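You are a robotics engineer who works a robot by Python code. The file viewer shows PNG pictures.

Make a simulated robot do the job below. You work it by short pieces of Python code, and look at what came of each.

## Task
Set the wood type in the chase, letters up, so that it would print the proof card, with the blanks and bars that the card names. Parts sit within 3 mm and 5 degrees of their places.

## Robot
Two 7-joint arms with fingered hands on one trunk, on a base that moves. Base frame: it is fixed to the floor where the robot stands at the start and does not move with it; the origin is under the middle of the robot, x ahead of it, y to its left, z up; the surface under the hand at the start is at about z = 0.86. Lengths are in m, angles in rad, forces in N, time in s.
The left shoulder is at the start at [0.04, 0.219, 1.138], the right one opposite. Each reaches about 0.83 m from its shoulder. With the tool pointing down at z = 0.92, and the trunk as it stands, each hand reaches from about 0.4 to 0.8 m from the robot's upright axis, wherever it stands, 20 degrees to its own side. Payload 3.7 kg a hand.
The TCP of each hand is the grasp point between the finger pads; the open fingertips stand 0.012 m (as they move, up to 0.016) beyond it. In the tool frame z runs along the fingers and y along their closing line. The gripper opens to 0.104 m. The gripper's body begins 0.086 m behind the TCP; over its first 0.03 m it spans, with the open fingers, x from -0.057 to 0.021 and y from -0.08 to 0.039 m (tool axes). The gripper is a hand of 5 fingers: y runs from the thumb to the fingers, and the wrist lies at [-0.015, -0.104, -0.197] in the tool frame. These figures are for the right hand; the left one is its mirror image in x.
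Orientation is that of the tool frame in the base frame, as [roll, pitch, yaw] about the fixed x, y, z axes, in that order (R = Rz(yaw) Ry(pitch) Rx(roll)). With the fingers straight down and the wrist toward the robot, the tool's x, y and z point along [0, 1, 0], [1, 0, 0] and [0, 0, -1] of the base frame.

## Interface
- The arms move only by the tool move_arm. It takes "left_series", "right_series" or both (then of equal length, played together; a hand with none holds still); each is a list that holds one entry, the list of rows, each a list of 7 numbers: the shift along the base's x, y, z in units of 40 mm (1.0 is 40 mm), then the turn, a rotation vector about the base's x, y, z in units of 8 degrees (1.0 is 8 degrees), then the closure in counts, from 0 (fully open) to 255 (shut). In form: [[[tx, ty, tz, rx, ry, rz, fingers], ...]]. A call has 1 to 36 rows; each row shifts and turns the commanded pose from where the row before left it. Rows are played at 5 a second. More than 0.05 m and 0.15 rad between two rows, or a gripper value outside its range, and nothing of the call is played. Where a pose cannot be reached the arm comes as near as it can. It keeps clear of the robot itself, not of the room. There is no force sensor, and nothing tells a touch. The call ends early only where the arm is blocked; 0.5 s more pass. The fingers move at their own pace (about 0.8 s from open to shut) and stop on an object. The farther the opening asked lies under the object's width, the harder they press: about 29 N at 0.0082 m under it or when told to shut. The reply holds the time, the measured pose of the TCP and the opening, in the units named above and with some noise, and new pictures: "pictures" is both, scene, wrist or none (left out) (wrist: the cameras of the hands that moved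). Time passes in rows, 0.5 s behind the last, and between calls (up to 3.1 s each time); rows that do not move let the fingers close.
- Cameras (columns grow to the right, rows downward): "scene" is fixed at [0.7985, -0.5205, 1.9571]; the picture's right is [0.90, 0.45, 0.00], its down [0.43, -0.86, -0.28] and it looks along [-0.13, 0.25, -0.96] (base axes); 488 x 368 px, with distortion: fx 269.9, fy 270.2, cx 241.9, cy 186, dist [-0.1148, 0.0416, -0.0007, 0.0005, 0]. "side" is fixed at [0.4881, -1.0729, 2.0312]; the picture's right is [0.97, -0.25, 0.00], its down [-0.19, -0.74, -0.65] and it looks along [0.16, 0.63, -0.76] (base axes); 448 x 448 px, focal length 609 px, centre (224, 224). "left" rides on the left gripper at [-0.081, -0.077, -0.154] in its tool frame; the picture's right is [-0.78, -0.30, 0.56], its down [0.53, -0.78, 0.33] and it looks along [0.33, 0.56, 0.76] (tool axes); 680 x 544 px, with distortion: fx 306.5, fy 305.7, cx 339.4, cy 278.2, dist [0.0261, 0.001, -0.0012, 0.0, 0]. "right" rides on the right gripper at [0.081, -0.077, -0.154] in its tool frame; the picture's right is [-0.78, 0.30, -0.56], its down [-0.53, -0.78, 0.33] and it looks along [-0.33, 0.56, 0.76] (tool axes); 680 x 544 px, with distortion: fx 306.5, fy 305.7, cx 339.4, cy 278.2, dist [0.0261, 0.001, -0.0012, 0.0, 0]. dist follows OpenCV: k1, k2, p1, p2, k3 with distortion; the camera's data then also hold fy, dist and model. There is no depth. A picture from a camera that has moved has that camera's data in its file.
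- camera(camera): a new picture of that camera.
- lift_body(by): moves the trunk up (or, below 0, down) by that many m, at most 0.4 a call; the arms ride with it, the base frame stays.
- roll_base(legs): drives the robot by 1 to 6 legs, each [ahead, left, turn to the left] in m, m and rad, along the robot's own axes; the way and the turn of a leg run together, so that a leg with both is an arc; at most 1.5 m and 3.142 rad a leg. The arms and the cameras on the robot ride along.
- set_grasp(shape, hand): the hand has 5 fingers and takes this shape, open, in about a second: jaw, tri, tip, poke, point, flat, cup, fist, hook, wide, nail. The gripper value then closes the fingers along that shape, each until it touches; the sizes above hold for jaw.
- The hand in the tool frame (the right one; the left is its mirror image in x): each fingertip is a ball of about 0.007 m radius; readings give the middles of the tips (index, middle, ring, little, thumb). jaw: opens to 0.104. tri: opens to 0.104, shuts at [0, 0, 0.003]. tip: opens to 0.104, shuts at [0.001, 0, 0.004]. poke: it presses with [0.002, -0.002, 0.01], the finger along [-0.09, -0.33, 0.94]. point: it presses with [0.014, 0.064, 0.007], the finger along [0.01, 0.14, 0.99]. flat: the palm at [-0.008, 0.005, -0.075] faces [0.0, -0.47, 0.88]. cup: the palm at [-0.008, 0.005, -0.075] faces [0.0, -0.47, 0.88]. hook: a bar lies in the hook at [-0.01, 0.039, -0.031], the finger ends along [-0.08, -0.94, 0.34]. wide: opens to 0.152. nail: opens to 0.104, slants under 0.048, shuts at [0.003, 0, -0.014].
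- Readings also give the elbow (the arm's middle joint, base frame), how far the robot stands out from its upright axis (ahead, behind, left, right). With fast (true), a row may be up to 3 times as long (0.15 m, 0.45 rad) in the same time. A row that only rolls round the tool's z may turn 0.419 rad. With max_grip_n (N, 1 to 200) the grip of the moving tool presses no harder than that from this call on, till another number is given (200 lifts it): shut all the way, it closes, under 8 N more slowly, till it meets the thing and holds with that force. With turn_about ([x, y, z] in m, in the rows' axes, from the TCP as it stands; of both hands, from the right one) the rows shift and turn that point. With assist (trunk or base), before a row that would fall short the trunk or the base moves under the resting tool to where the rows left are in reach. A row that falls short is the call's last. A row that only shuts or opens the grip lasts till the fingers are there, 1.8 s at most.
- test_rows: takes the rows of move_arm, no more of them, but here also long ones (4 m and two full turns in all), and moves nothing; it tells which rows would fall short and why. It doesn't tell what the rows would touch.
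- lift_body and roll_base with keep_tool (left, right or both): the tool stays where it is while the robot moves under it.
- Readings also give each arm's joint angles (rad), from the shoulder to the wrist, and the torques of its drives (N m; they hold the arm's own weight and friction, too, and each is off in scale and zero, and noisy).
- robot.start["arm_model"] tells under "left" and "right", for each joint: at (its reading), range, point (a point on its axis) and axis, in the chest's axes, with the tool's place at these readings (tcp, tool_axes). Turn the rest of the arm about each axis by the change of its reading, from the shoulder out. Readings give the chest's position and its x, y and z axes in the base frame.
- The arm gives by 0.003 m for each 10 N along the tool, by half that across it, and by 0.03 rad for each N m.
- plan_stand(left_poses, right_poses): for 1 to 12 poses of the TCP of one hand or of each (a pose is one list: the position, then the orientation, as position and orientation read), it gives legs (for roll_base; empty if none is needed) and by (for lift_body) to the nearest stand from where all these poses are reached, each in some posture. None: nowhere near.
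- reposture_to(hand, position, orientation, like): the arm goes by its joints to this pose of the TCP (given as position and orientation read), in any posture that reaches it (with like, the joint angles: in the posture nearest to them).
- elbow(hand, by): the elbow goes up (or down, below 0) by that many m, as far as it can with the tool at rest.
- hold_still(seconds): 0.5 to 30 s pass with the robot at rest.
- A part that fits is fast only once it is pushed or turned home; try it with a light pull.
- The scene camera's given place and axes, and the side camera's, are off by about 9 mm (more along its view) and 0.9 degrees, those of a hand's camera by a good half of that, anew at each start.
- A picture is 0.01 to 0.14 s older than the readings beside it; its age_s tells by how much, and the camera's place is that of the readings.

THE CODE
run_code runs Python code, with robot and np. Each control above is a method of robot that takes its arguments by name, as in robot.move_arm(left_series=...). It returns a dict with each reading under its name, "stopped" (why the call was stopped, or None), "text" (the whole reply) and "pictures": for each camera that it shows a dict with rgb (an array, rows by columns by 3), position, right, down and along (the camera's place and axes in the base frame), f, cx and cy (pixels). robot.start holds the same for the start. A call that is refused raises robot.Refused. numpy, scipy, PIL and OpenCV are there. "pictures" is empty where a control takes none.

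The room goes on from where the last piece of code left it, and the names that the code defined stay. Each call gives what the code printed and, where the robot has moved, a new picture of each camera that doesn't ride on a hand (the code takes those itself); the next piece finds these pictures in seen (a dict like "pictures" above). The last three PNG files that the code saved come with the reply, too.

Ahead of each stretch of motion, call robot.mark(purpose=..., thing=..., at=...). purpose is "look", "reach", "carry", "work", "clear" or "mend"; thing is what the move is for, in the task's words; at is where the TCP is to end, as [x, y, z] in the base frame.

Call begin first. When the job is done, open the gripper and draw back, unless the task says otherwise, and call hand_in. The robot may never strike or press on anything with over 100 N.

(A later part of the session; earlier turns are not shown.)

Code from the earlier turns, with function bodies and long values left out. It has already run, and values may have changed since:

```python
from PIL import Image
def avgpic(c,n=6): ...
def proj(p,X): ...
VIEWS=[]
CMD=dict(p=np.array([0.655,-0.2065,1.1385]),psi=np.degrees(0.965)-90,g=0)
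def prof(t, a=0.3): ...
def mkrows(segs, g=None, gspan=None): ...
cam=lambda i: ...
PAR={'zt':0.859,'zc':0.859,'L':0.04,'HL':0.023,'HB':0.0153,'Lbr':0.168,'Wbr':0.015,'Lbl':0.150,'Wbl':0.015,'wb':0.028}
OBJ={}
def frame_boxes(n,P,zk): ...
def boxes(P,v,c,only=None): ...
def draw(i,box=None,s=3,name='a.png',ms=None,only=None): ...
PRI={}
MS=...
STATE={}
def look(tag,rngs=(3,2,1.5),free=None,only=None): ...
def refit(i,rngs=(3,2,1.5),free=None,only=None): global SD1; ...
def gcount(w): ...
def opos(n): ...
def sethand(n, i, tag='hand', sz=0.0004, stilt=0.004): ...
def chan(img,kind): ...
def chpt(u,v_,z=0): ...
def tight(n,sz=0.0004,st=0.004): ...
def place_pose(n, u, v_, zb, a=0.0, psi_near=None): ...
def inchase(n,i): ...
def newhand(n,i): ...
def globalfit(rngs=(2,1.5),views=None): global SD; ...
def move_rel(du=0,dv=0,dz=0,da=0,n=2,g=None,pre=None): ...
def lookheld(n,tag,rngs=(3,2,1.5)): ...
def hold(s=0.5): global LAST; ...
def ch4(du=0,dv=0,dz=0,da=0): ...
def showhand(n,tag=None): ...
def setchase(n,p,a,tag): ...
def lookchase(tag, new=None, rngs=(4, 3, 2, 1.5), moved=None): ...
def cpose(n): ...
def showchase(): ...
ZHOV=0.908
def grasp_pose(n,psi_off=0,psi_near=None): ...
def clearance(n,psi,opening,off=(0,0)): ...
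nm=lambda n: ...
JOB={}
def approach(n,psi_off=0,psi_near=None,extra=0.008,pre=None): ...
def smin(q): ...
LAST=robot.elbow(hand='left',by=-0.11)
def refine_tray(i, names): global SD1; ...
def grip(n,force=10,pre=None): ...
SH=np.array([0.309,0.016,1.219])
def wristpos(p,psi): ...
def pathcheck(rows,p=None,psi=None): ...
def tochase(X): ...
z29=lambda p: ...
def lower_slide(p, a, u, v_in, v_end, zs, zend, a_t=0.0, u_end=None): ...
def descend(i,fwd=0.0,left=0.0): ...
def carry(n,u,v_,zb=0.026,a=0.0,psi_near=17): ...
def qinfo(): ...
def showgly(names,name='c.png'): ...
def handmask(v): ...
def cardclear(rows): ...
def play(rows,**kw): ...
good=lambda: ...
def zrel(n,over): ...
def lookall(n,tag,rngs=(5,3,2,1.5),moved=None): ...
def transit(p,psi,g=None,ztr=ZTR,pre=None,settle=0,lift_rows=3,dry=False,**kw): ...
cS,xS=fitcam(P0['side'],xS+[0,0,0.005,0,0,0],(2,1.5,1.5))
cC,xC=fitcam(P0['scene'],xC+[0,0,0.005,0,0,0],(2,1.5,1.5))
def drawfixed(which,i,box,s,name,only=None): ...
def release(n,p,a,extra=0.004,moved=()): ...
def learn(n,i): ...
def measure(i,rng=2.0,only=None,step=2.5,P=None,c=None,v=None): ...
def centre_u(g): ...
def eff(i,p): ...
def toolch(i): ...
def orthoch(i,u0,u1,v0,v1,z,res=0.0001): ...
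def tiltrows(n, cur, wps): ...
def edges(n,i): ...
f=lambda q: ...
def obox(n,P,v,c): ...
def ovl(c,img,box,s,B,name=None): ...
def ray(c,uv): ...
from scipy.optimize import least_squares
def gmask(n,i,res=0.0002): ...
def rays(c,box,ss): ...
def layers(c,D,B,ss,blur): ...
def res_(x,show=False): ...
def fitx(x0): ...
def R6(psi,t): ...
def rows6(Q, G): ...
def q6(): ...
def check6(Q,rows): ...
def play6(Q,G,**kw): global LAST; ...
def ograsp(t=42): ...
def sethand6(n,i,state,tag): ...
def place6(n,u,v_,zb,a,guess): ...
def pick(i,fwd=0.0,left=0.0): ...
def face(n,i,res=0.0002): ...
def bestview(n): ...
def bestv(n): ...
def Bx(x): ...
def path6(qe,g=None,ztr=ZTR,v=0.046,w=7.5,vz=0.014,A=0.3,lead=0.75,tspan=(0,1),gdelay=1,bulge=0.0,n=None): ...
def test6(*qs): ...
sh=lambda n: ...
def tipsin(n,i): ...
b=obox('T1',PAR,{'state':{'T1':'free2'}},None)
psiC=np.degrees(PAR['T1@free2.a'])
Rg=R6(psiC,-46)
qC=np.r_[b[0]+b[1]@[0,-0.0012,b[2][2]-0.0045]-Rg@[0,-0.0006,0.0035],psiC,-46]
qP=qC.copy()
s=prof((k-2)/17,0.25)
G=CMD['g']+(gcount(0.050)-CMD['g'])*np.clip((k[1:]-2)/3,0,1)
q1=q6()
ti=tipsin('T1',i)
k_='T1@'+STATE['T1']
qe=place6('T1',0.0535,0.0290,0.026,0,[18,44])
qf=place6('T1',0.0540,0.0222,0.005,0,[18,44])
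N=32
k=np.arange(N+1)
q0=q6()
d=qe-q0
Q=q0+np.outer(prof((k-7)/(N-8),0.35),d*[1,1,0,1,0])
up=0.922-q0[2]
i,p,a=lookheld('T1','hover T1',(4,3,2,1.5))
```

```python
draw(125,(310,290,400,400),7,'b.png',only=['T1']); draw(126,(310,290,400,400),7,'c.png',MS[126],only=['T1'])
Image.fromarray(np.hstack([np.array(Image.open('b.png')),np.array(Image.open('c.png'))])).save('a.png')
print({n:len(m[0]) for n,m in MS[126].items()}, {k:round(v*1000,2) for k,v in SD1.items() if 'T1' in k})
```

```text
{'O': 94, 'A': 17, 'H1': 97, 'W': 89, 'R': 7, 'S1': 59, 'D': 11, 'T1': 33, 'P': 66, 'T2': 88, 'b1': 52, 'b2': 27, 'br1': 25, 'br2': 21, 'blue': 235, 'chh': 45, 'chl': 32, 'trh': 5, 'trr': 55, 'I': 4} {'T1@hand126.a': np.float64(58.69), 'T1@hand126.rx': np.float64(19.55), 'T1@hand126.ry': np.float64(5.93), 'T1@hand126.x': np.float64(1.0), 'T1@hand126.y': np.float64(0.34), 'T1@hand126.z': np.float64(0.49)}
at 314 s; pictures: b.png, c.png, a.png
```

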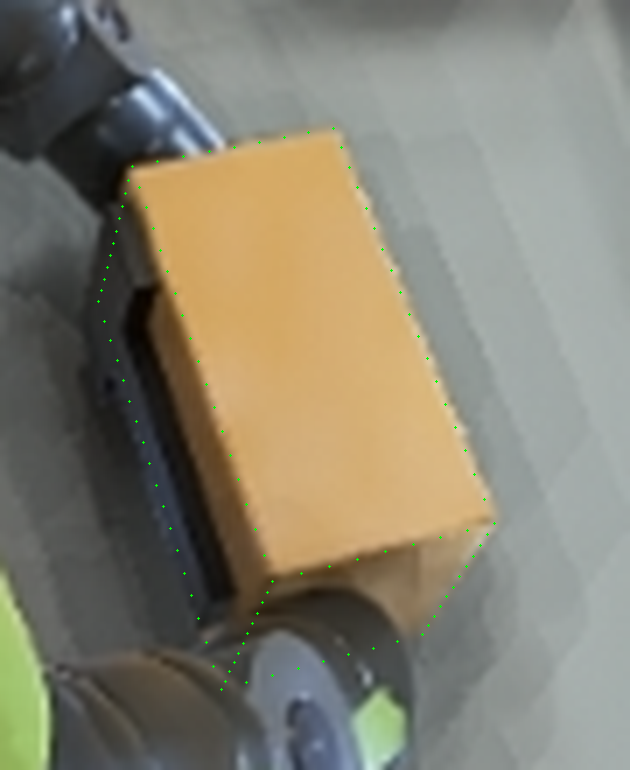

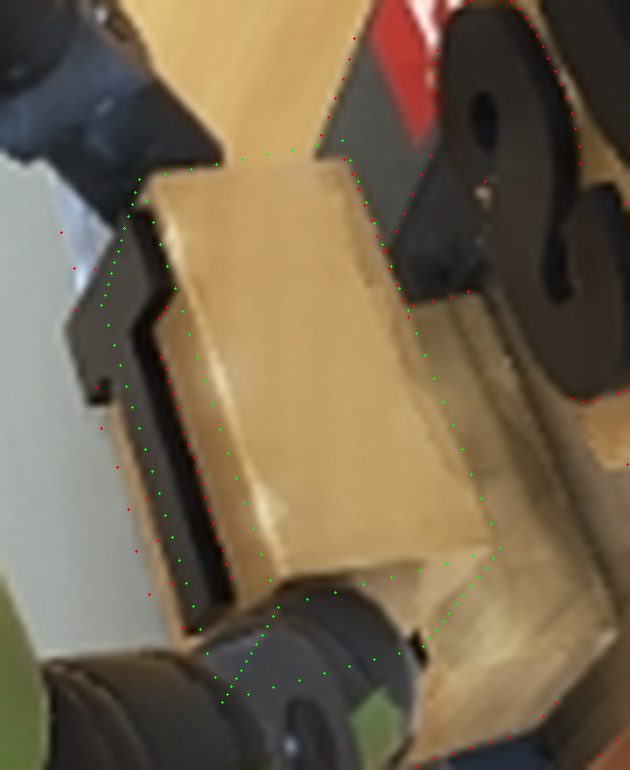

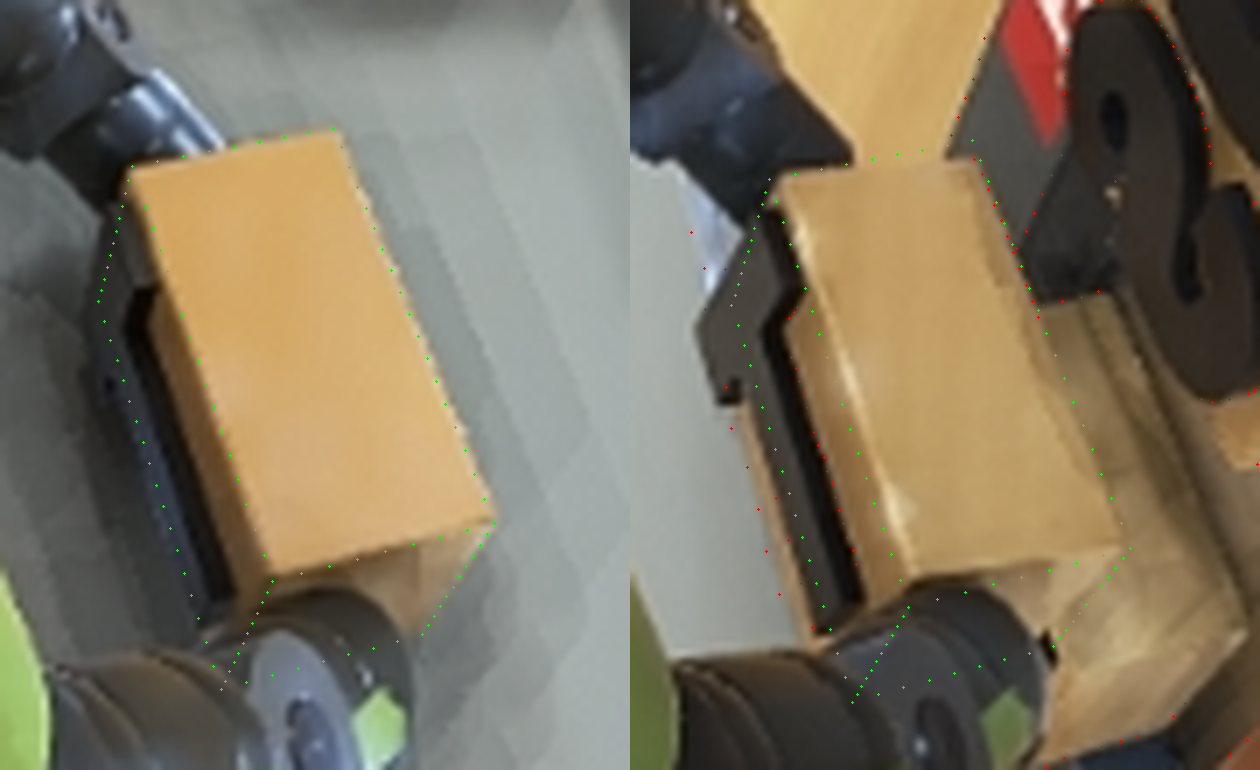

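```python
k_='T1@'+STATE['T1']; keys=[k_+s_ for s_ in('.x','.y','.z','.a','.rx','.ry')]; c=cam(126)
L,W,H=PAR['L'],PAR['wT'],PAR['HL']
pts=[((L/2,-W/2,H),(148,178)),((L/2,-W/2,0),(348,157)),((-L/2,-W/2,0),(494,545)),((-L/2,-W/2,H),(287,579)),((-L/2,W/2,H),(180,652)),((0.0176,0.0113,H+0.0018),(66,330)),((-0.0176,0.0036,H+0.0018),(187,633))]
def rr(x_):
    P=dict(PAR); P.update(zip(keys,x_)); b=obox('T1',P,VIEWS[126],c)
    return np.r_[np.concatenate([proj(c,b[0]+b[1]@q)-((np.array(u)+0.5)/7-0.5+[310,290]) for q,u in pts])/0.4,(x_[0]+0.0011)/0.001]
s=least_squares(rr,[PAR[k] for k in keys],x_scale=[.001]*3+[.02]*3); PAR.update(zip(keys,s.x)); print(s.fun.round(1)); showhand('T1')
for s_,sd_ in(('.z',0.001),('.rx',0.03),('.ry',0.02)): PRI[k_+s_]=(PAR[k_+s_],sd_)
refit(126,(1.5,1.5),free=lambda k:k.startswith(k_)); showhand('T1'); p,a=inchase('T1',126); edges('T1',126); tipsin('T1',126)
draw(126,(310,290,400,400),7,'a.png',MS[126],only=['T1'])
```

```text
[ 3.2 -1.1 -3.7  0.  -4.5 -0.9  0.1  0.8  1.6 10.   1.  -5.7  2.5 -2.8
  3.5]
T1@hand126 xyz mm 2.4 9.6 -8.9 a,rx,ry deg -3.42 -33.15 -0.74
view 126 hover T1 tool-cmd mm [-0.1  0.7  1.7] rot [41.37 13.78  0.06] dp [0.9 0.2 0.1 0.3 0.5 0.7]
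T1@hand126 xyz mm 2.0 9.8 -8.5 a,rx,ry deg -1.42 -30.63 -0.52
T1 in chase u,v,z mm [56.7 42.3 26.7] yaw -1.18 tilt u,v [ -0.2 -12.9]
right [array([76.3, 29.4, 23.8]), array([36.5, 30.2, 23.8])]
left [array([76.8, 54.4, 29.5]), array([37. , 55.2, 29.6])]
tips in the frame of T1 [array([22.7, -9.9, -1.4]), array([-27.2, -12. ,  -0.3])]
at 314 s; pictures: a.png
```

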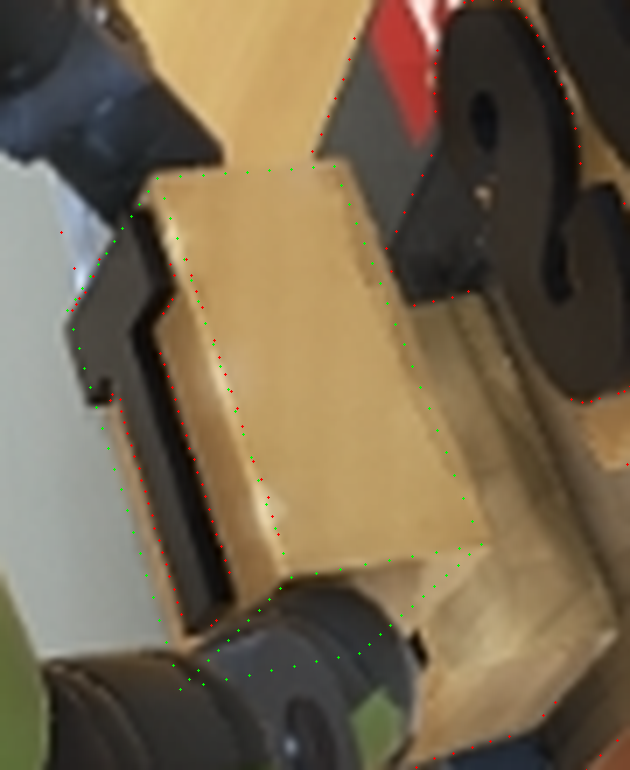

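```python
tipm=c['tp']+c['tR']@(0.5*(np.array(LAST['left_fingertips'][0])+LAST['left_fingertips'][4]))
pts2=pts[:4]+[pts[5]]
def rr(x_):
    P=dict(PAR); P.update(zip(keys,x_)); b=obox('T1',P,VIEWS[126],c); l=b[1].T@(tipm-b[0])-[0,0,H]
    return np.r_[np.concatenate([proj(c,b[0]+b[1]@q)-((np.array(u)+0.5)/7-0.5+[310,290]) for q,u in pts2])/0.6,(l-[0.0006,-0.0022,-0.0048])/[0.0006,0.0007,0.0007],x_[5]/0.02]
s=least_squares(rr,[-0.0011,0.0049,-0.0018,0,np.radians(-35),0],x_scale=[.001]*3+[.02]*3); PAR.update(zip(keys,s.x)); print(s.fun.round(1)); showhand('T1')
p,a=inchase('T1',126); edges('T1',126); tipsin('T1',126)
draw(126,(310,290,400,400),7,'a.png',only=['T1'])
B=boxes(PAR,VIEWS[126],cam(126)); B={n:B[n] for n in('T1','D','S1')}
Image.fromarray(np.hstack([ovl(cS,avgpic('side',8)['rgb'],(180,235,230,285),14,B),ovl(cC,avgpic('scene',8)['rgb'],(228,165,263,200),20,B)])).save('b.png')
```

```text
[ 0.6 -1.8 -1.5 -0.3  0.6  0.1  0.   0.5  0.5  0.2  1.3 -1.4 -0.5  0.9]
T1@hand126 xyz mm -1.8 5.5 -1.2 a,rx,ry deg 0.65 -34.03 1.07
T1 in chase u,v,z mm [52.4 33.  28.8] yaw 1.56 tilt u,v [ 1.3 -9.5]
right [array([72.6, 20.9, 26.3]), array([32.8, 19.8, 27. ])]
left [array([72. , 46.2, 30.5]), array([32.2, 45.1, 31.3])]
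tips in the frame of T1 [array([26.4, -3.2, -5. ]), array([-23.7,  -3.2,  -5.2])]
at 314 s; pictures: a.png, b.png
```

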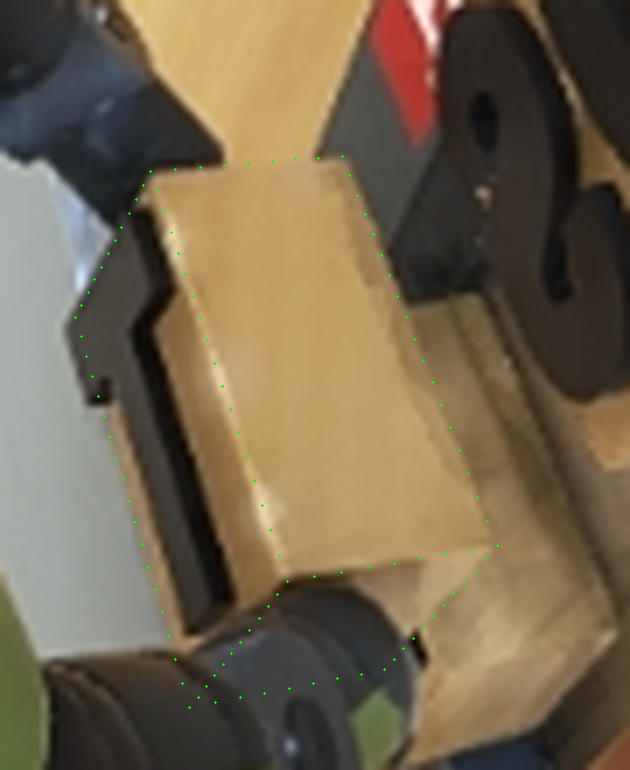

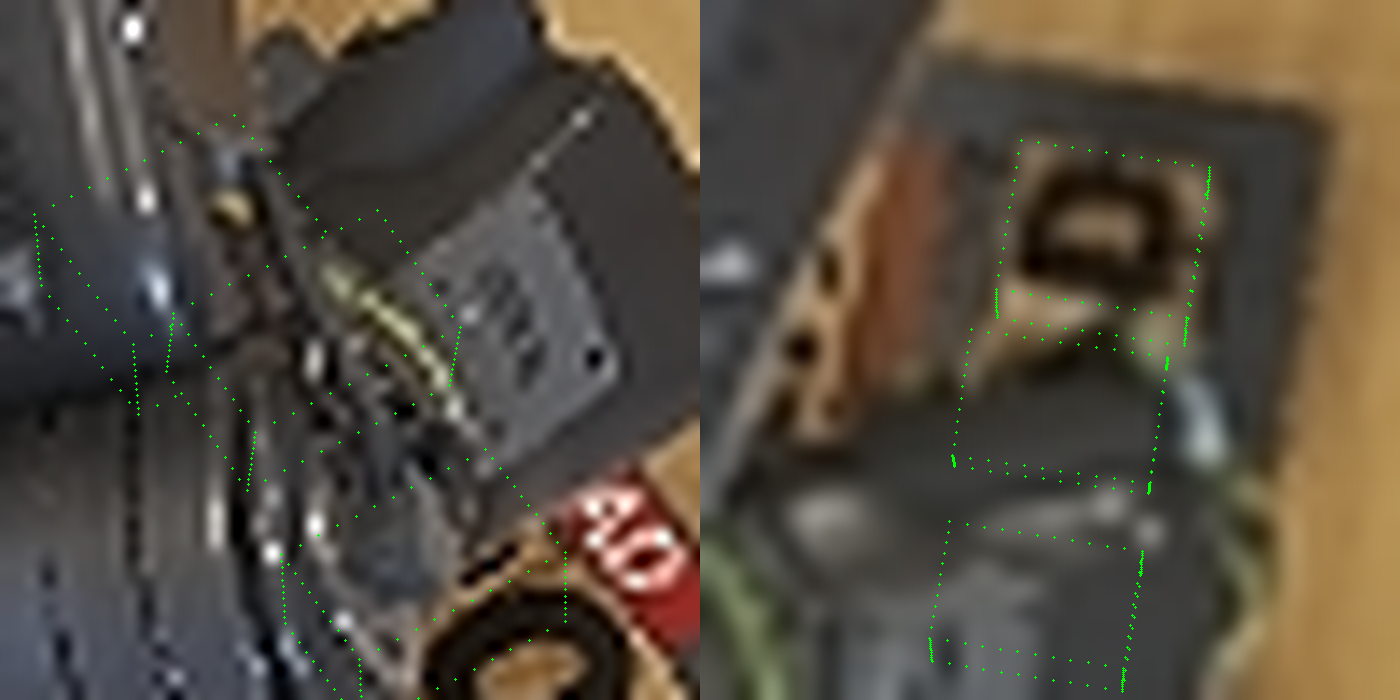

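```python
qe=place6('T1',0.0537,0.0285,0.0075,0,[18,34]); qe[3]=18.0; E=VIEWS[126]['err'][:3]; qe[:3]-=0.5*E; print(qe)
k=np.arange(7); d=qe-q6(); Q=q6()+np.outer(prof(k/4),d*[1,1,0,1,1])+np.outer(prof(k/6),d*[0,0,1,0,0]); play6(Q,[255.]*6)
k0='T1@'+STATE['T1']
for s_,sd_ in(('.x',0.0007),('.y',0.0007),('.z',0.0005),('.rx',0.06),('.ry',0.012)): PRI[k0+s_]=(PAR[k0+s_],sd_)
i,p,a=lookheld('T1','down T1',(3,2,1.5)); edges('T1',i); tipsin('T1',i)
draw(i,(290,270,430,410),6,'a.png',MS[i])
```

```text
[ 0.66073505 -0.25219482  0.88900591 18.         34.03476201]
card 0.072 body over tray 0.012 step 0.005 3.5
every row is in reach
left fingertips at the last pose, as now bent (base frame): [[0.682, -0.242, 0.886], [0.666, -0.277, 0.943], [0.661, -0.268, 0.958], [0.658, -0.262, 0.969], [0.634, -0.258, 0.887]]
t 315.7 cmd [ 0.6607 -0.2522  0.889  18.     34.0348] err mm [-1.  -0.1  0.3] rot [0.15 0.28 0.15] w 0.0353
[1.504, 0.234, -2.04, 1.304, 1.25, -1.843, 1.831] 0.109 [0.5949, -0.1149, 1.195]
view 127 down T1 tool-cmd mm [-0.6  0.2  0.6] rot [32.41 10.88  0.07] dp [ 0.8  0.4 -0.2 -0.4  0.3  0.3]
T1@hand127 xyz mm -1.8 5.5 -1.2 a,rx,ry deg 0.70 -31.32 1.18
T1 in chase u,v,z mm [52.9 29.5  7.3] yaw 1.48 tilt u,v [ 1.4 -2.9]
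right [array([73.2, 17.2,  6.2]), array([33.3, 16.2,  7.1])]
left [array([72.5, 42.8,  7.5]), array([32.7, 41.8,  8.4])]
tips in the frame of T1 [array([26.3, -3.5, -4.9]), array([-23.7,  -3.4,  -5.1])]
at 316 s; pictures: scene, side, a.png
```

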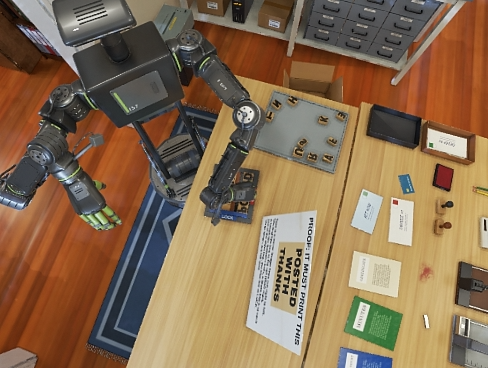

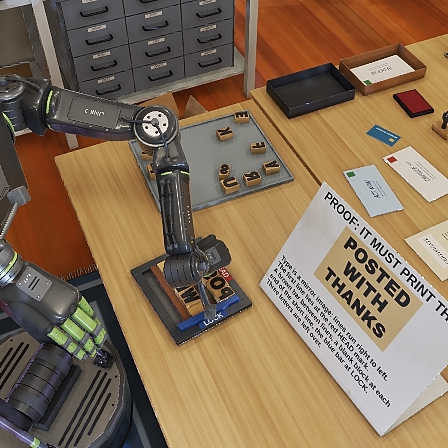

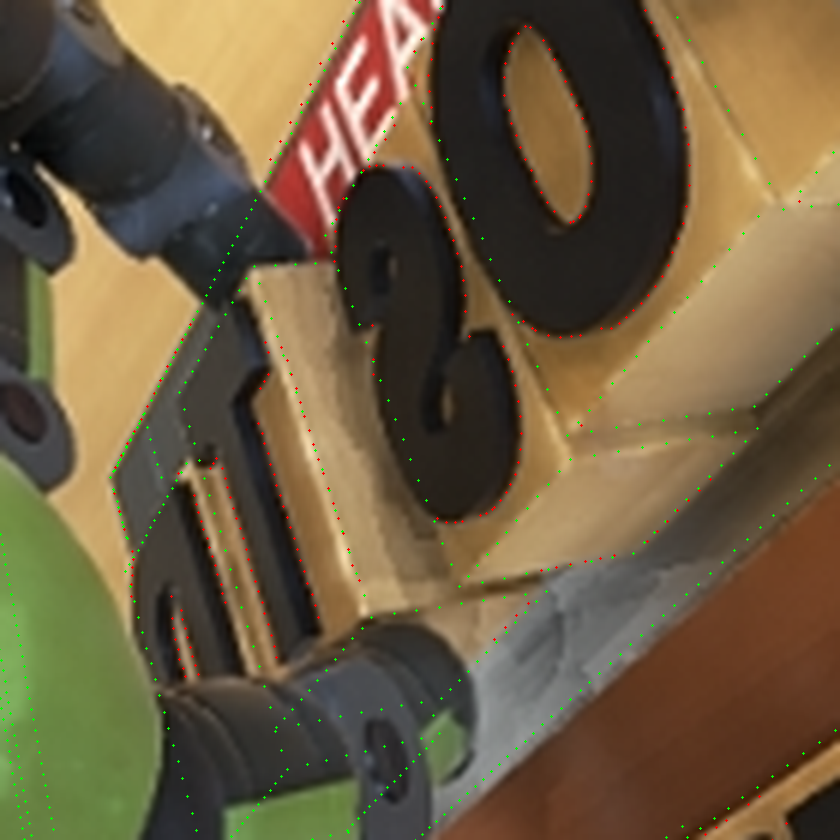

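```python
k=np.arange(4); Q=q6()+np.outer(prof(k/3),np.r_[ch4(0.0008,-0.0068,0,-0.6),-2.0])+np.outer(prof(k/2),[0,0,-0.0018,0,0]); play6(Q,[255.]*3)
i,p,a=lookall('T1','push T1',(3,2,1.5),moved=['S1','O']); edges('T1',i); tipsin('T1',i)
draw(i,(290,270,430,410),6,'a.png',MS[i])
```

```text
card 0.068 body over tray 0.011 step 0.003 1.0
every row is in reach
left fingertips at the last pose, as now bent (base frame): [[0.685, -0.249, 0.884], [0.668, -0.282, 0.942], [0.663, -0.272, 0.957], [0.66, -0.265, 0.967], [0.637, -0.264, 0.885]]
t 316.6 cmd [ 0.6636 -0.2584  0.8872 17.4    32.0348] err mm [-1.4  0.4 -0.3] rot [0.06 0.35 0.29] w 0.0348
[1.504, 0.239, -2.032, 1.312, 1.232, -1.819, 1.843] 0.11 [0.5951, -0.1114, 1.1951]
view 128 push T1 tool-cmd mm [-1.   0.6  1. ] rot [30.52  9.97  0.13] dp [ 0.4 -0.1  0.7 -0.1  0.4  0.5]
T1@hand128 xyz mm -1.9 5.6 -1.2 a,rx,ry deg 1.46 -31.46 1.19
  blue u -0.6 v -86.0 a -89.8  sd 0.00 0.00 0.0
  b2   u -15.8 v 79.6 a 0.0  sd 0.00 0.00 0.0
  b1   u -16.3 v -63.5 a 0.7  sd 0.00 0.00 0.0
  H1   u -16.1 v 50.2 a 1.1  sd 0.00 0.00 0.0
  W    u -15.7 v -29.1 a 0.5  sd 0.00 0.00 0.0
  br1  u 12.9 v 7.2 a 0.0  sd 0.00 0.00 0.0
  br2  u -47.0 v 9.2 a -0.7  sd 0.00 0.00 0.0
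  I    u -15.0 v -1.2 a 0.3  sd 0.00 0.00 0.0
  T2   u -16.9 v 20.3 a -0.6  sd 0.00 0.00 0.0
  O    u 55.4 v -33.2 a 179.5  sd 0.13 0.14 1.3
  P    u 54.1 v -64.2 a 0.3  sd 0.00 0.00 0.0
  S1   u 53.3 v -2.6 a 0.7  sd 0.16 0.21 1.4
  D    u 53.9 v 77.4 a 0.8  sd 0.00 0.00 0.0
T1 in chase u,v,z mm [53.4 22.6  5.8] yaw 1.67 tilt u,v [ 1.5 -0.7]
right [array([73.7, 10.4,  5.1]), array([33.9,  9.2,  6.1])]
left [array([72.9, 36. ,  5.4]), array([33.1, 34.9,  6.5])]
tips in the frame of T1 [array([26.4, -4. , -5. ]), array([-23.6,  -3.2,  -5.2])]
at 317 s; pictures: scene, side, a.png
```

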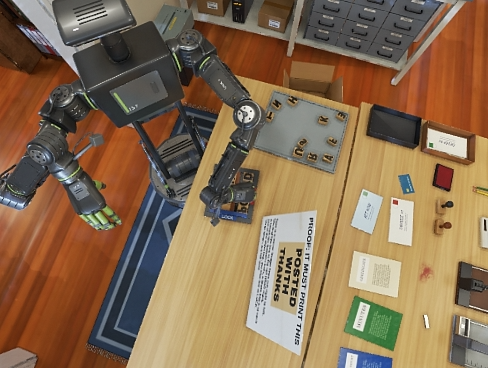

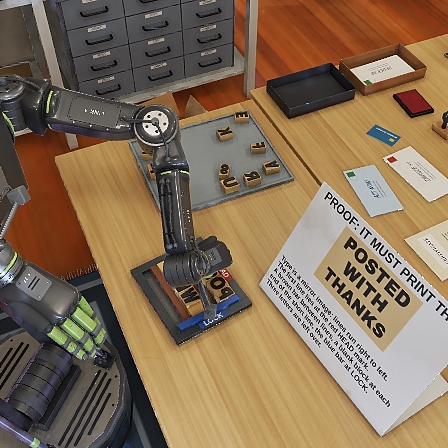

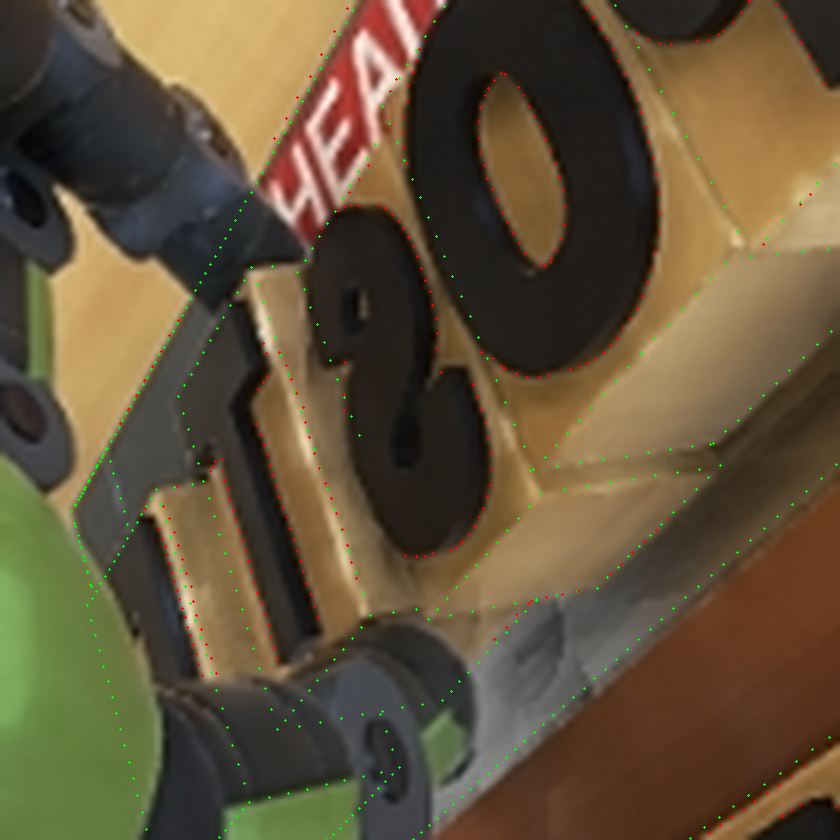

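```python
play6(np.array([q6(),q6()+np.r_[ch4(0,-0.0006,-0.0004,-0.4),0]]),[255.])
robot.mark(purpose='clear',thing='letter T',at=list(map(float,CMD['p'])))
play6(np.array([q6(),q6()]),[gcount(0.0435)])
setchase('T1',(0.0534,0.0228),0.8,'c0'); i=lookchase('rel T1',moved=['T1','S1']); showchase()
draw(i,(290,270,430,410),6,'a.png',MS[i])
```

```text
card 0.068 body over tray 0.01 step 0.001 0.4
every row is in reach
left fingertips at the last pose, as now bent (base frame): [[0.685, -0.249, 0.883], [0.668, -0.282, 0.941], [0.663, -0.273, 0.956], [0.66, -0.266, 0.967], [0.637, -0.265, 0.884]]
t 317.0 cmd [ 0.6638 -0.259   0.8868 17.     32.0348] err mm [-1.6  0.8 -0. ] rot [0.06 0.35 0.23] w 0.0348
[1.506, 0.239, -2.033, 1.314, 1.23, -1.819, 1.841] 0.11 [0.6009, -0.1146, 1.1918]
card 0.068 body over tray 0.01 step 0.0 0.0
every row is in reach
left fingertips at the last pose, as now bent (base frame): [[0.685, -0.249, 0.883], [0.668, -0.282, 0.941], [0.663, -0.273, 0.956], [0.66, -0.266, 0.967], [0.637, -0.265, 0.884]]
t 317.8 cmd [ 0.6638 -0.259   0.8868 17.     32.0348] err mm [-1.   0.3  1. ] rot [0.11 0.22 0.02] w 0.0424
[1.506, 0.237, -2.033, 1.316, 1.229, -1.819, 1.84] 0.11 [0.6009, -0.1146, 1.1918]
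view 129 rel T1 tool-cmd mm [-1.1  0.6  0.9] rot [30.73  9.65 -0.02] dp [ 0.   0.2 -0.4  0.5  0.8  0.1]
  blue u -0.6 v -86.0 a -89.8  sd 0.00 0.00 0.0
  b2   u -15.8 v 79.6 a 0.0  sd 0.00 0.00 0.0
  b1   u -16.3 v -63.5 a 0.7  sd 0.00 0.00 0.0
  H1   u -16.1 v 50.2 a 1.1  sd 0.00 0.00 0.0
  W    u -15.7 v -29.1 a 0.5  sd 0.00 0.00 0.0
  br1  u 12.9 v 7.2 a 0.0  sd 0.00 0.00 0.0
  br2  u -47.0 v 9.2 a -0.7  sd 0.00 0.00 0.0
  I    u -15.0 v -1.2 a 0.3  sd 0.00 0.00 0.0
  T2   u -16.9 v 20.3 a -0.6  sd 0.00 0.00 0.0
  O    u 55.4 v -33.2 a 179.5  sd 0.00 0.00 0.0
  P    u 54.1 v -64.2 a 0.3  sd 0.00 0.00 0.0
  S1   u 53.4 v -3.1 a 0.8  sd 0.18 0.22 1.4
  D    u 53.9 v 77.4 a 0.8  sd 0.00 0.00 0.0
  T1   u 54.4 v 23.1 a -0.6  sd 0.32 0.29 1.4
at 318 s; pictures: scene, side, a.png
```

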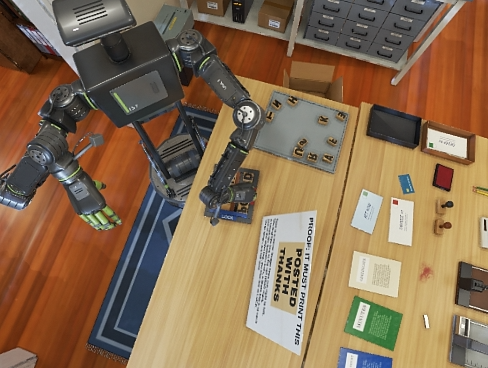

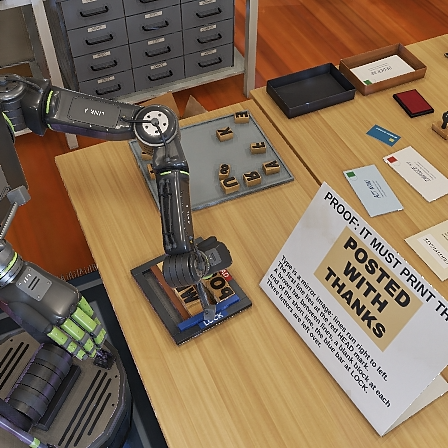

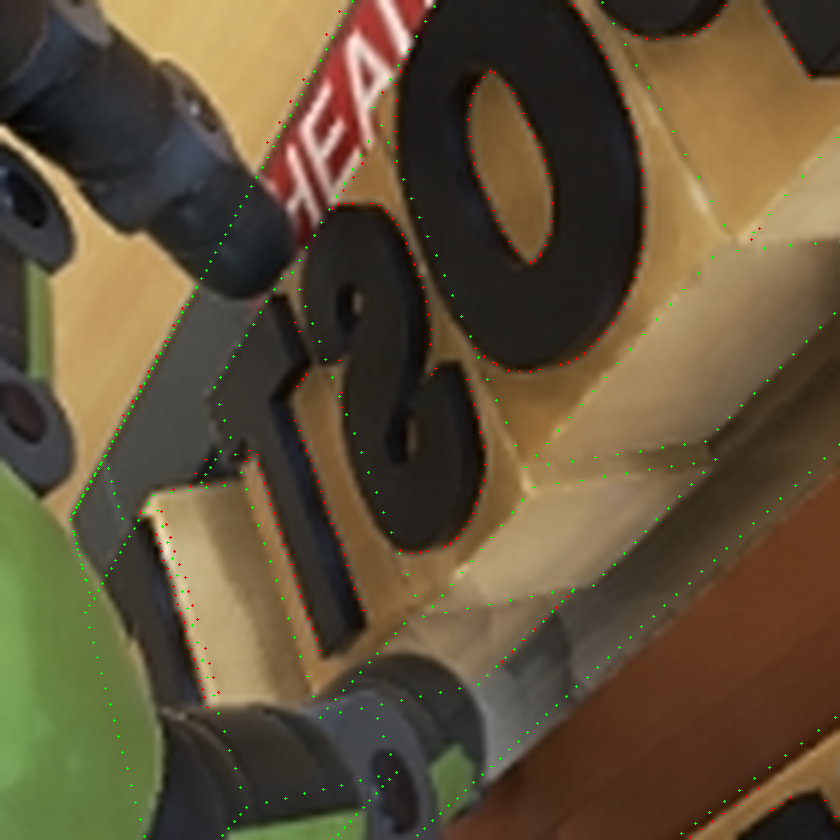

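```python
DEPTH=-0.0010; FORCE=7
def auto6(qe,**kw):
    b=0.0
    while True:
        Q,G=path6(qe,bulge=b,**kw); wd=[np.linalg.norm(q[:3]+R6(*q[3:])@[0.015,-0.104,-0.197]-SH) for q in Q]
        if min(wd)>=min(0.27,wd[0]-0.012,wd[-1]-0.012) or b>0.08: return Q,G
        b+=0.01
def approach(n,psi_off=0,psi_near=None,extra=0.008):
    p,psi=grasp_pose(n,psi_off,psi_near); w=PAR[OBJ[n]['L' if psi_off%180==0 else 'W']]
    JOB.update(n=n,psi_off=psi_off,psi=psi,w=w); clearance(n,psi,w+extra)
    Q,G=auto6(np.r_[p[:2],ZHOV,psi,0],g=gcount(w+extra),w=8.2,v=0.044,ztr=0.928)
    robot.mark(purpose='reach',thing=nm(n),at=list(map(float,p))); play6(Q,G)
    return look('hover '+n)
_grip=grip
def grip(n,force=None,pre=None): return _grip(n,force or FORCE,pre)
def carry(n,u,v_,zb=0.026,a=0.0,psi_near=17):
    k=n+'@'+STATE[n]; a0=PAR[k+'.a']; base=np.pi/2*round(a0/(np.pi/2)); PAR[k+'.a']=base+0.3*(a0-base)
    p,psi=place_pose(n,u,v_,zb,a,psi_near); pf,_=place_pose(n,u,v_,0.0,a,psi_near); PAR[k+'.a']=a0
    Q,G=auto6(np.r_[p,psi,0],v=0.030,vz=0.009,ztr=0.922,w=7.8,lead=0.9); assert len(Q)<=37
    robot.mark(purpose='carry',thing=nm(n),at=list(map(float,pf))); play6(Q,G)
    assert LAST['left_gripper_width']>JOB['w']-0.012,'lost'
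    return lookheld(n,'hover '+n,(4,3,2,1.5))
i=approach('E',psi_off=180,psi_near=-9); CMD['tilt']=0.0
draw(i,(170,130,510,430),3,'a.png',MS[i])
```

```text
finger clearance (index, thumb): ['K 79.1', 'K 40.5']
rows 22 wrist dist [0.382 0.558]
card 0.068 body over tray 0.01 step 0.042 3.1
every row is in reach
left fingertips at the last pose, as now bent (base frame): [[0.913, 0.247, 0.904], [0.885, 0.26, 0.967], [0.885, 0.277, 0.974], [0.886, 0.289, 0.979], [0.856, 0.256, 0.905]]
t 323.4 cmd [ 0.8864  0.251   0.908  -9.2477  0.    ] err mm [-0.8  0.7 -0.6] rot [0.03 0.2  0.26] w 0.0477
[1.625, 1.539, -2.117, 0.983, 2.058, -0.541, -0.304] 0.039 [0.5103, 0.2614, 1.2111]
view 130 hover E tool-cmd mm [-1.2  0.8 -1. ] rot [-0.04  0.25  0.2 ] dp [-0.4  0.1  0.1 -0.2  0.8 -0.6]
at 323 s; pictures: scene, side, a.png
```

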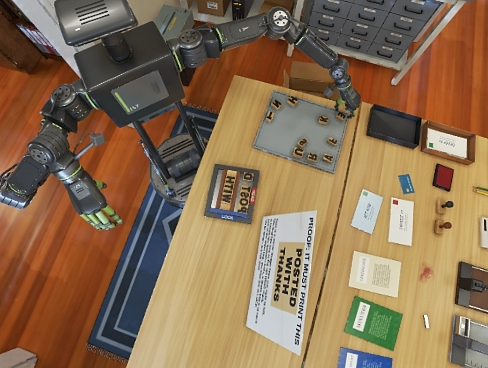

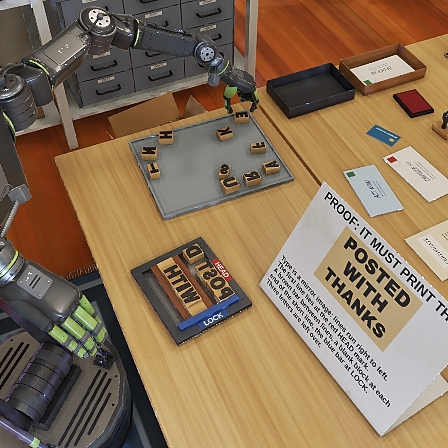

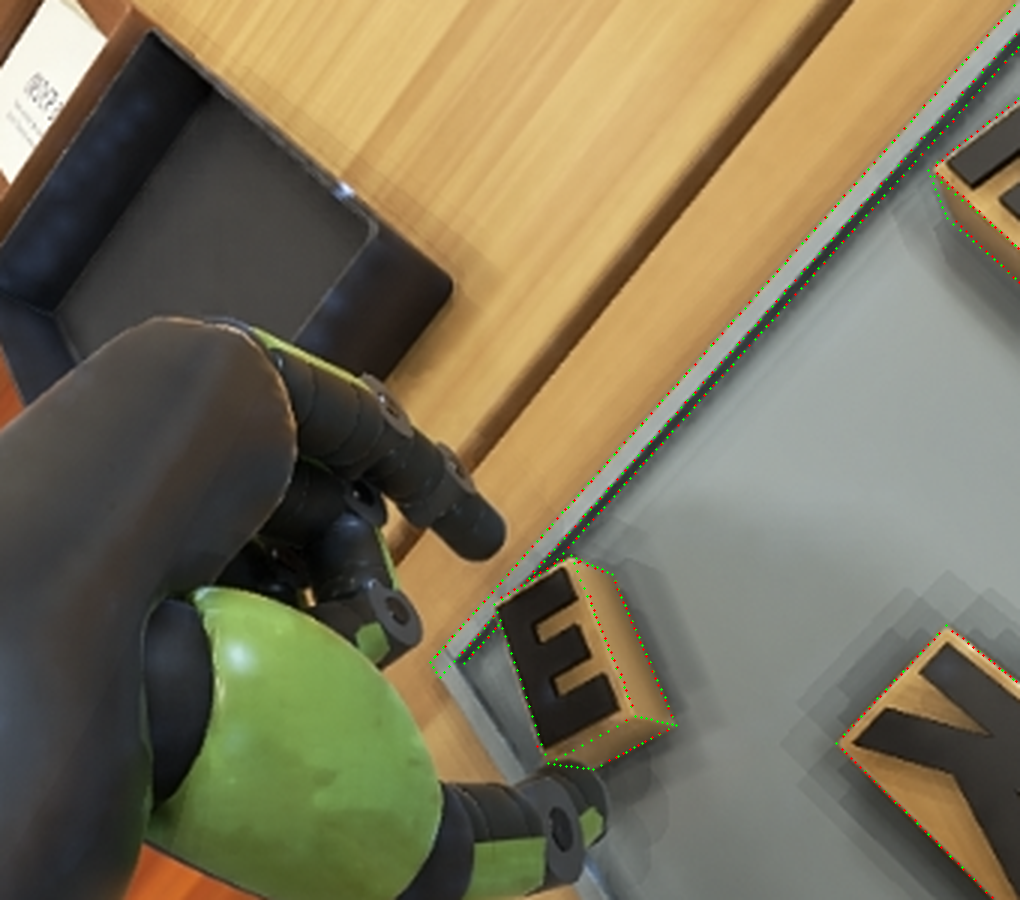

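```python
refine_tray(i,['E']); g=learn('E',i); print(len(g),centre_u(g))
FB=frame_boxes('tr',PAR,'zt'); p,psi=grasp_pose('E',180,-9); f_=np.array([np.cos(np.radians(psi)),np.sin(np.radians(psi)),0])
for s_ in(1,-1):
    q=p+s_*f_*0.0315-[0,0,0.006]
    print([(n,round(float(np.linalg.norm(np.maximum(np.abs(b[1].T@(q-b[0])-[0,0,b[2][2]/2])-b[2]/2,0))-0.007)*1000,1)) for n,b in FB.items()], FB['trh'][2])
```

```text
view 130 hover E tool-cmd mm [-1.2  0.8 -1. ] rot [-0.04  0.25  0.2 ] dp [-0.4  0.1  0.1 -0.2  0.8 -0.7]
78 -0.12
[('trh', 1.6), ('trf', 351.9), ('trl', 33.4), ('trr', 252.1)] [0.00562393 0.3096759  0.00420105]
[('trh', 53.5), ('trf', 291.8), ('trl', 15.5), ('trr', 270.8)] [0.00562393 0.3096759  0.00420105]
at 323 s; pictures: none, as the robot has not moved
```

```python
DEPTH=-0.0005
i=pick(i)
draw(i,(230,200,450,420),4,'b.png',MS[i])
i,p,a=carry('E',0.0535,0.0484,zb=0.027,psi_near=-162)
print(eff(i,p)*1000, zrel('E',0.0112))
draw(i,(200,150,540,450),3,'a.png',MS[i])
```

```text
view 130 hover E tool-cmd mm [-1.2  0.8 -1. ] rot [-0.04  0.25  0.2 ] dp [-0.4  0.1  0.1 -0.2  0.8 -0.7]
t 324.5 cmd [0.8874 0.2505 0.8864] -9.2 err mm [-1.5 -0.5  1. ] rot [0.15 0.18 0.13] w 0.0477
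view 131 at E tool-cmd mm [-1.6 -0.2  1.3] rot [0.02 0.27 0.12] dp [-0.2  0.3 -0.3 -0.4  0.7  0.2]
off target mm (fwd,left,up) [-0.7 -0.9  1.8]
t 326.3 cmd [0.8874 0.2505 0.8847] -9.2 err mm [-2.7  1.5  1. ] rot [0.15 0.18 0.13] w 0.0349
[0.0005, 0.0234, 0.0037] [0.0, -0.0257, 0.0024]
view 132 grip E tool-cmd mm [-2.1 -0.2  0.9] rot [0.   0.27 0.17] dp [ 0.2 -0.8 -0.3 -0.2  0.8  0.4]
E@hand132 xyz mm 0.6 0.9 0.9 a,rx,ry deg 179.83 0.04 -0.26
view 132 grip E tool-cmd mm [-2.1 -0.2  0.9] rot [0.01 0.27 0.17] dp [ 0.2 -0.8 -0.3 -0.2  0.8  0.3]
E@hand132 xyz mm -0.7 0.4 0.8 a,rx,ry deg 179.76 0.09 -0.27
tip centres under the top, mm 3.2
rows 34 wrist dist [0.482 0.564]
card 0.095 body over tray 0.008 step 0.026 7.5
every row is in reach
left fingertips at the last pose, as now bent (base frame): [[0.626, -0.235, 0.906], [0.655, -0.235, 0.963], [0.663, -0.25, 0.97], [0.667, -0.259, 0.976], [0.673, -0.22, 0.908]]
t 334.2 cmd [   0.6501   -0.2284    0.9106 -162.1833    0.    ] err mm [-1.1 -0.5  0.3] rot [-0.05 -0.41  0.11] w 0.0344
[1.574, 0.719, -1.977, 1.307, 2.349, -1.307, -1.88] 0.099 [0.6258, 0.038, 1.2107]
view 133 hover E tool-cmd mm [-1.5  0.2 -0.3] rot [-0.08 -0.31  0.11] dp [ 0.8  0.6  0.1 -0.5  0.2  0. ]
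E@hand133 xyz mm -0.7 0.8 0.8 a,rx,ry deg 179.33 0.07 -0.26
E in chase u,v,z mm [52.2 48.5 26.7] yaw -0.49 tilt u,v [-0.   0.2]
[52.77713298 48.62459199 27.13173342] 0.006196429771379018
at 334 s; pictures: scene, side, b.png, a.png
```

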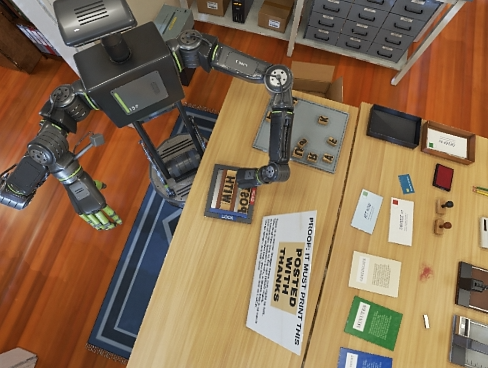

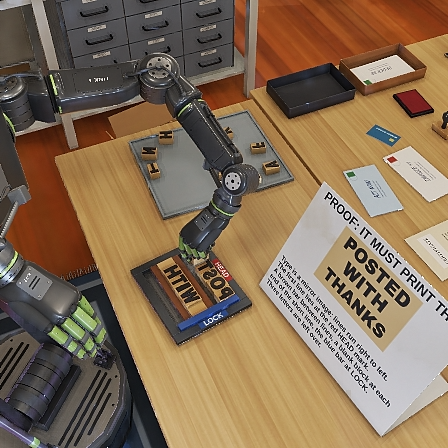

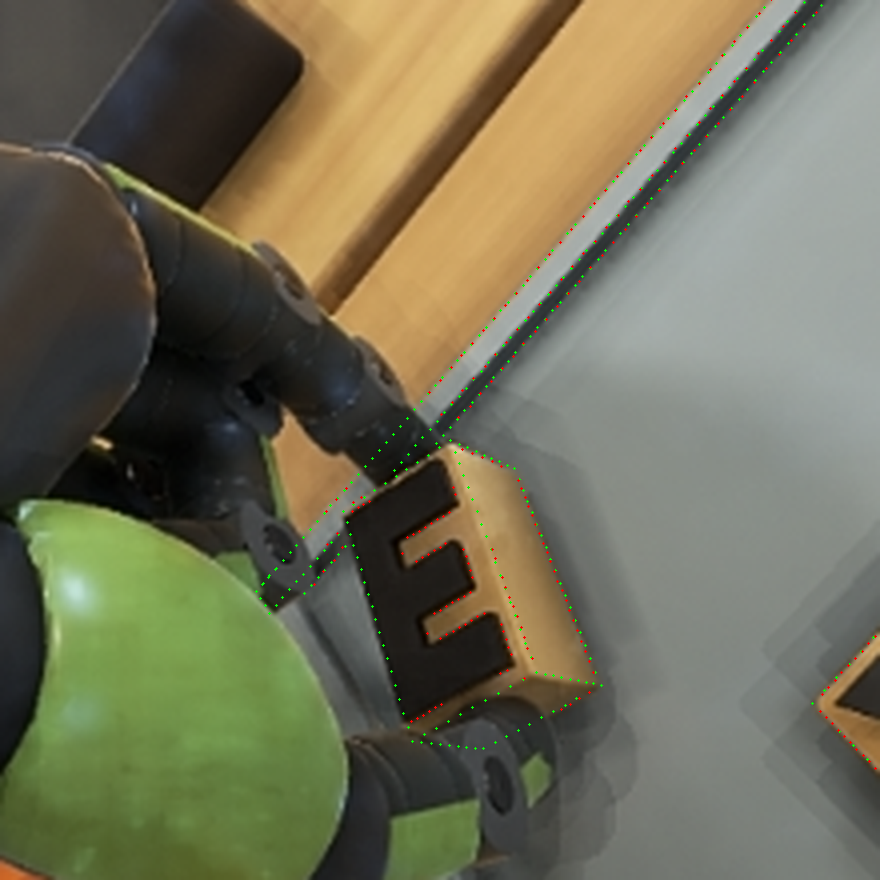

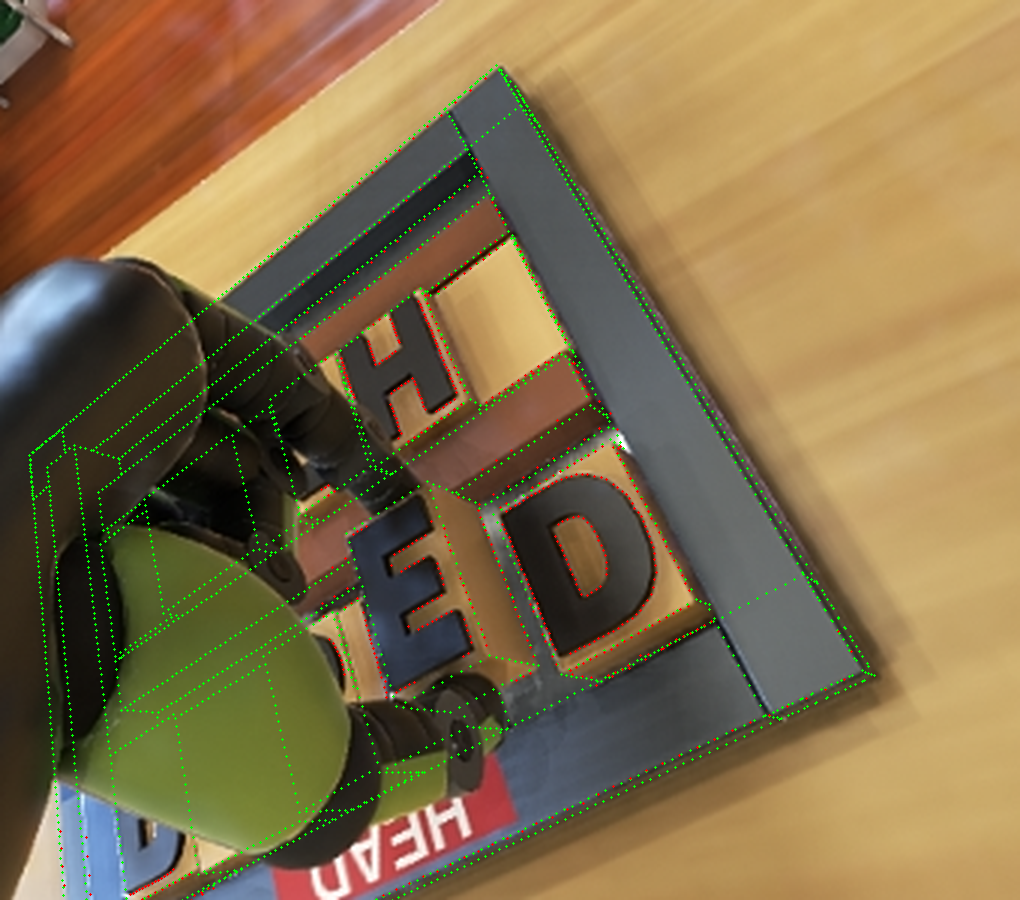

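```python
pe=eff(i,p)
play(mkrows([(ch4(0.0540-pe[0],0.0484-pe[1],0.0232-pe[2],0.2-a),0,2)]))
i,p,a=lookall('E','mouth E',rngs=(3,2,1.5),moved=['D','T1']); edges('E',i)
def faces(n):
    u,v_,a_=cpose(n); w=PAR[OBJ[n]['W']]; t=np.tan(np.radians((a_+90)%180-90))*0.02
    print(n,'right face (head,foot)',np.round([(v_-w/2+t)*1000,(v_-w/2-t)*1000],1),'left face',np.round([(v_+w/2+t)*1000,(v_+w/2-t)*1000],1))
faces('D'); faces('T1')
draw(i,(260,250,440,410),5,'a.png',MS[i])
```

```text
t 335.1 cmd [ 0.6514 -0.2283  0.9067] -161.5 err mm [-1.5 -1.5 -0.2] rot [-0.03 -0.1   0.04] w 0.0344
view 134 mouth E tool-cmd mm [-2.   0.1 -0.6] rot [-0.04 -0.11 -0.08] dp [ 0.3  1.1 -0.7 -0.3 -0.2 -0.5]
E@hand134 xyz mm -0.7 0.7 0.8 a,rx,ry deg 179.09 0.07 -0.26
  blue u -0.6 v -86.0 a -89.8  sd 0.00 0.00 0.0
  b2   u -15.8 v 79.6 a 0.0  sd 0.00 0.00 0.0
  b1   u -16.3 v -63.5 a 0.7  sd 0.00 0.00 0.0
  H1   u -16.1 v 50.2 a 1.1  sd 0.00 0.00 0.0
  W    u -15.7 v -29.1 a 0.5  sd 0.00 0.00 0.0
  br1  u 12.9 v 7.2 a 0.0  sd 0.00 0.00 0.0
  br2  u -47.0 v 9.2 a -0.7  sd 0.00 0.00 0.0
  I    u -15.0 v -1.2 a 0.3  sd 0.00 0.00 0.0
  T2   u -16.9 v 20.3 a -0.6  sd 0.00 0.00 0.0
  O    u 55.4 v -33.2 a 179.5  sd 0.00 0.00 0.0
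  P    u 54.1 v -64.2 a 0.3  sd 0.00 0.00 0.0
  S1   u 53.4 v -3.1 a 0.8  sd 0.00 0.00 0.0
  D    u 53.8 v 77.4 a -0.1  sd 0.12 0.13 0.5
  T1   u 53.9 v 22.9 a 0.3  sd 0.38 0.26 1.6
E in chase u,v,z mm [52.9 48.5 22.4] yaw -0.22 tilt u,v [0.2 0.1]
right [array([72.8, 36.8, 22.4]), array([32.9, 37. , 22.5])]
left [array([72.9, 60.1, 22.4]), array([33. , 60.3, 22.5])]
D right face (head,foot) [60.9 61. ] left face [93.9 94. ]
T1 right face (head,foot) [10.2 10. ] left face [35.9 35.6]
at 335 s; pictures: scene, side, a.png
```

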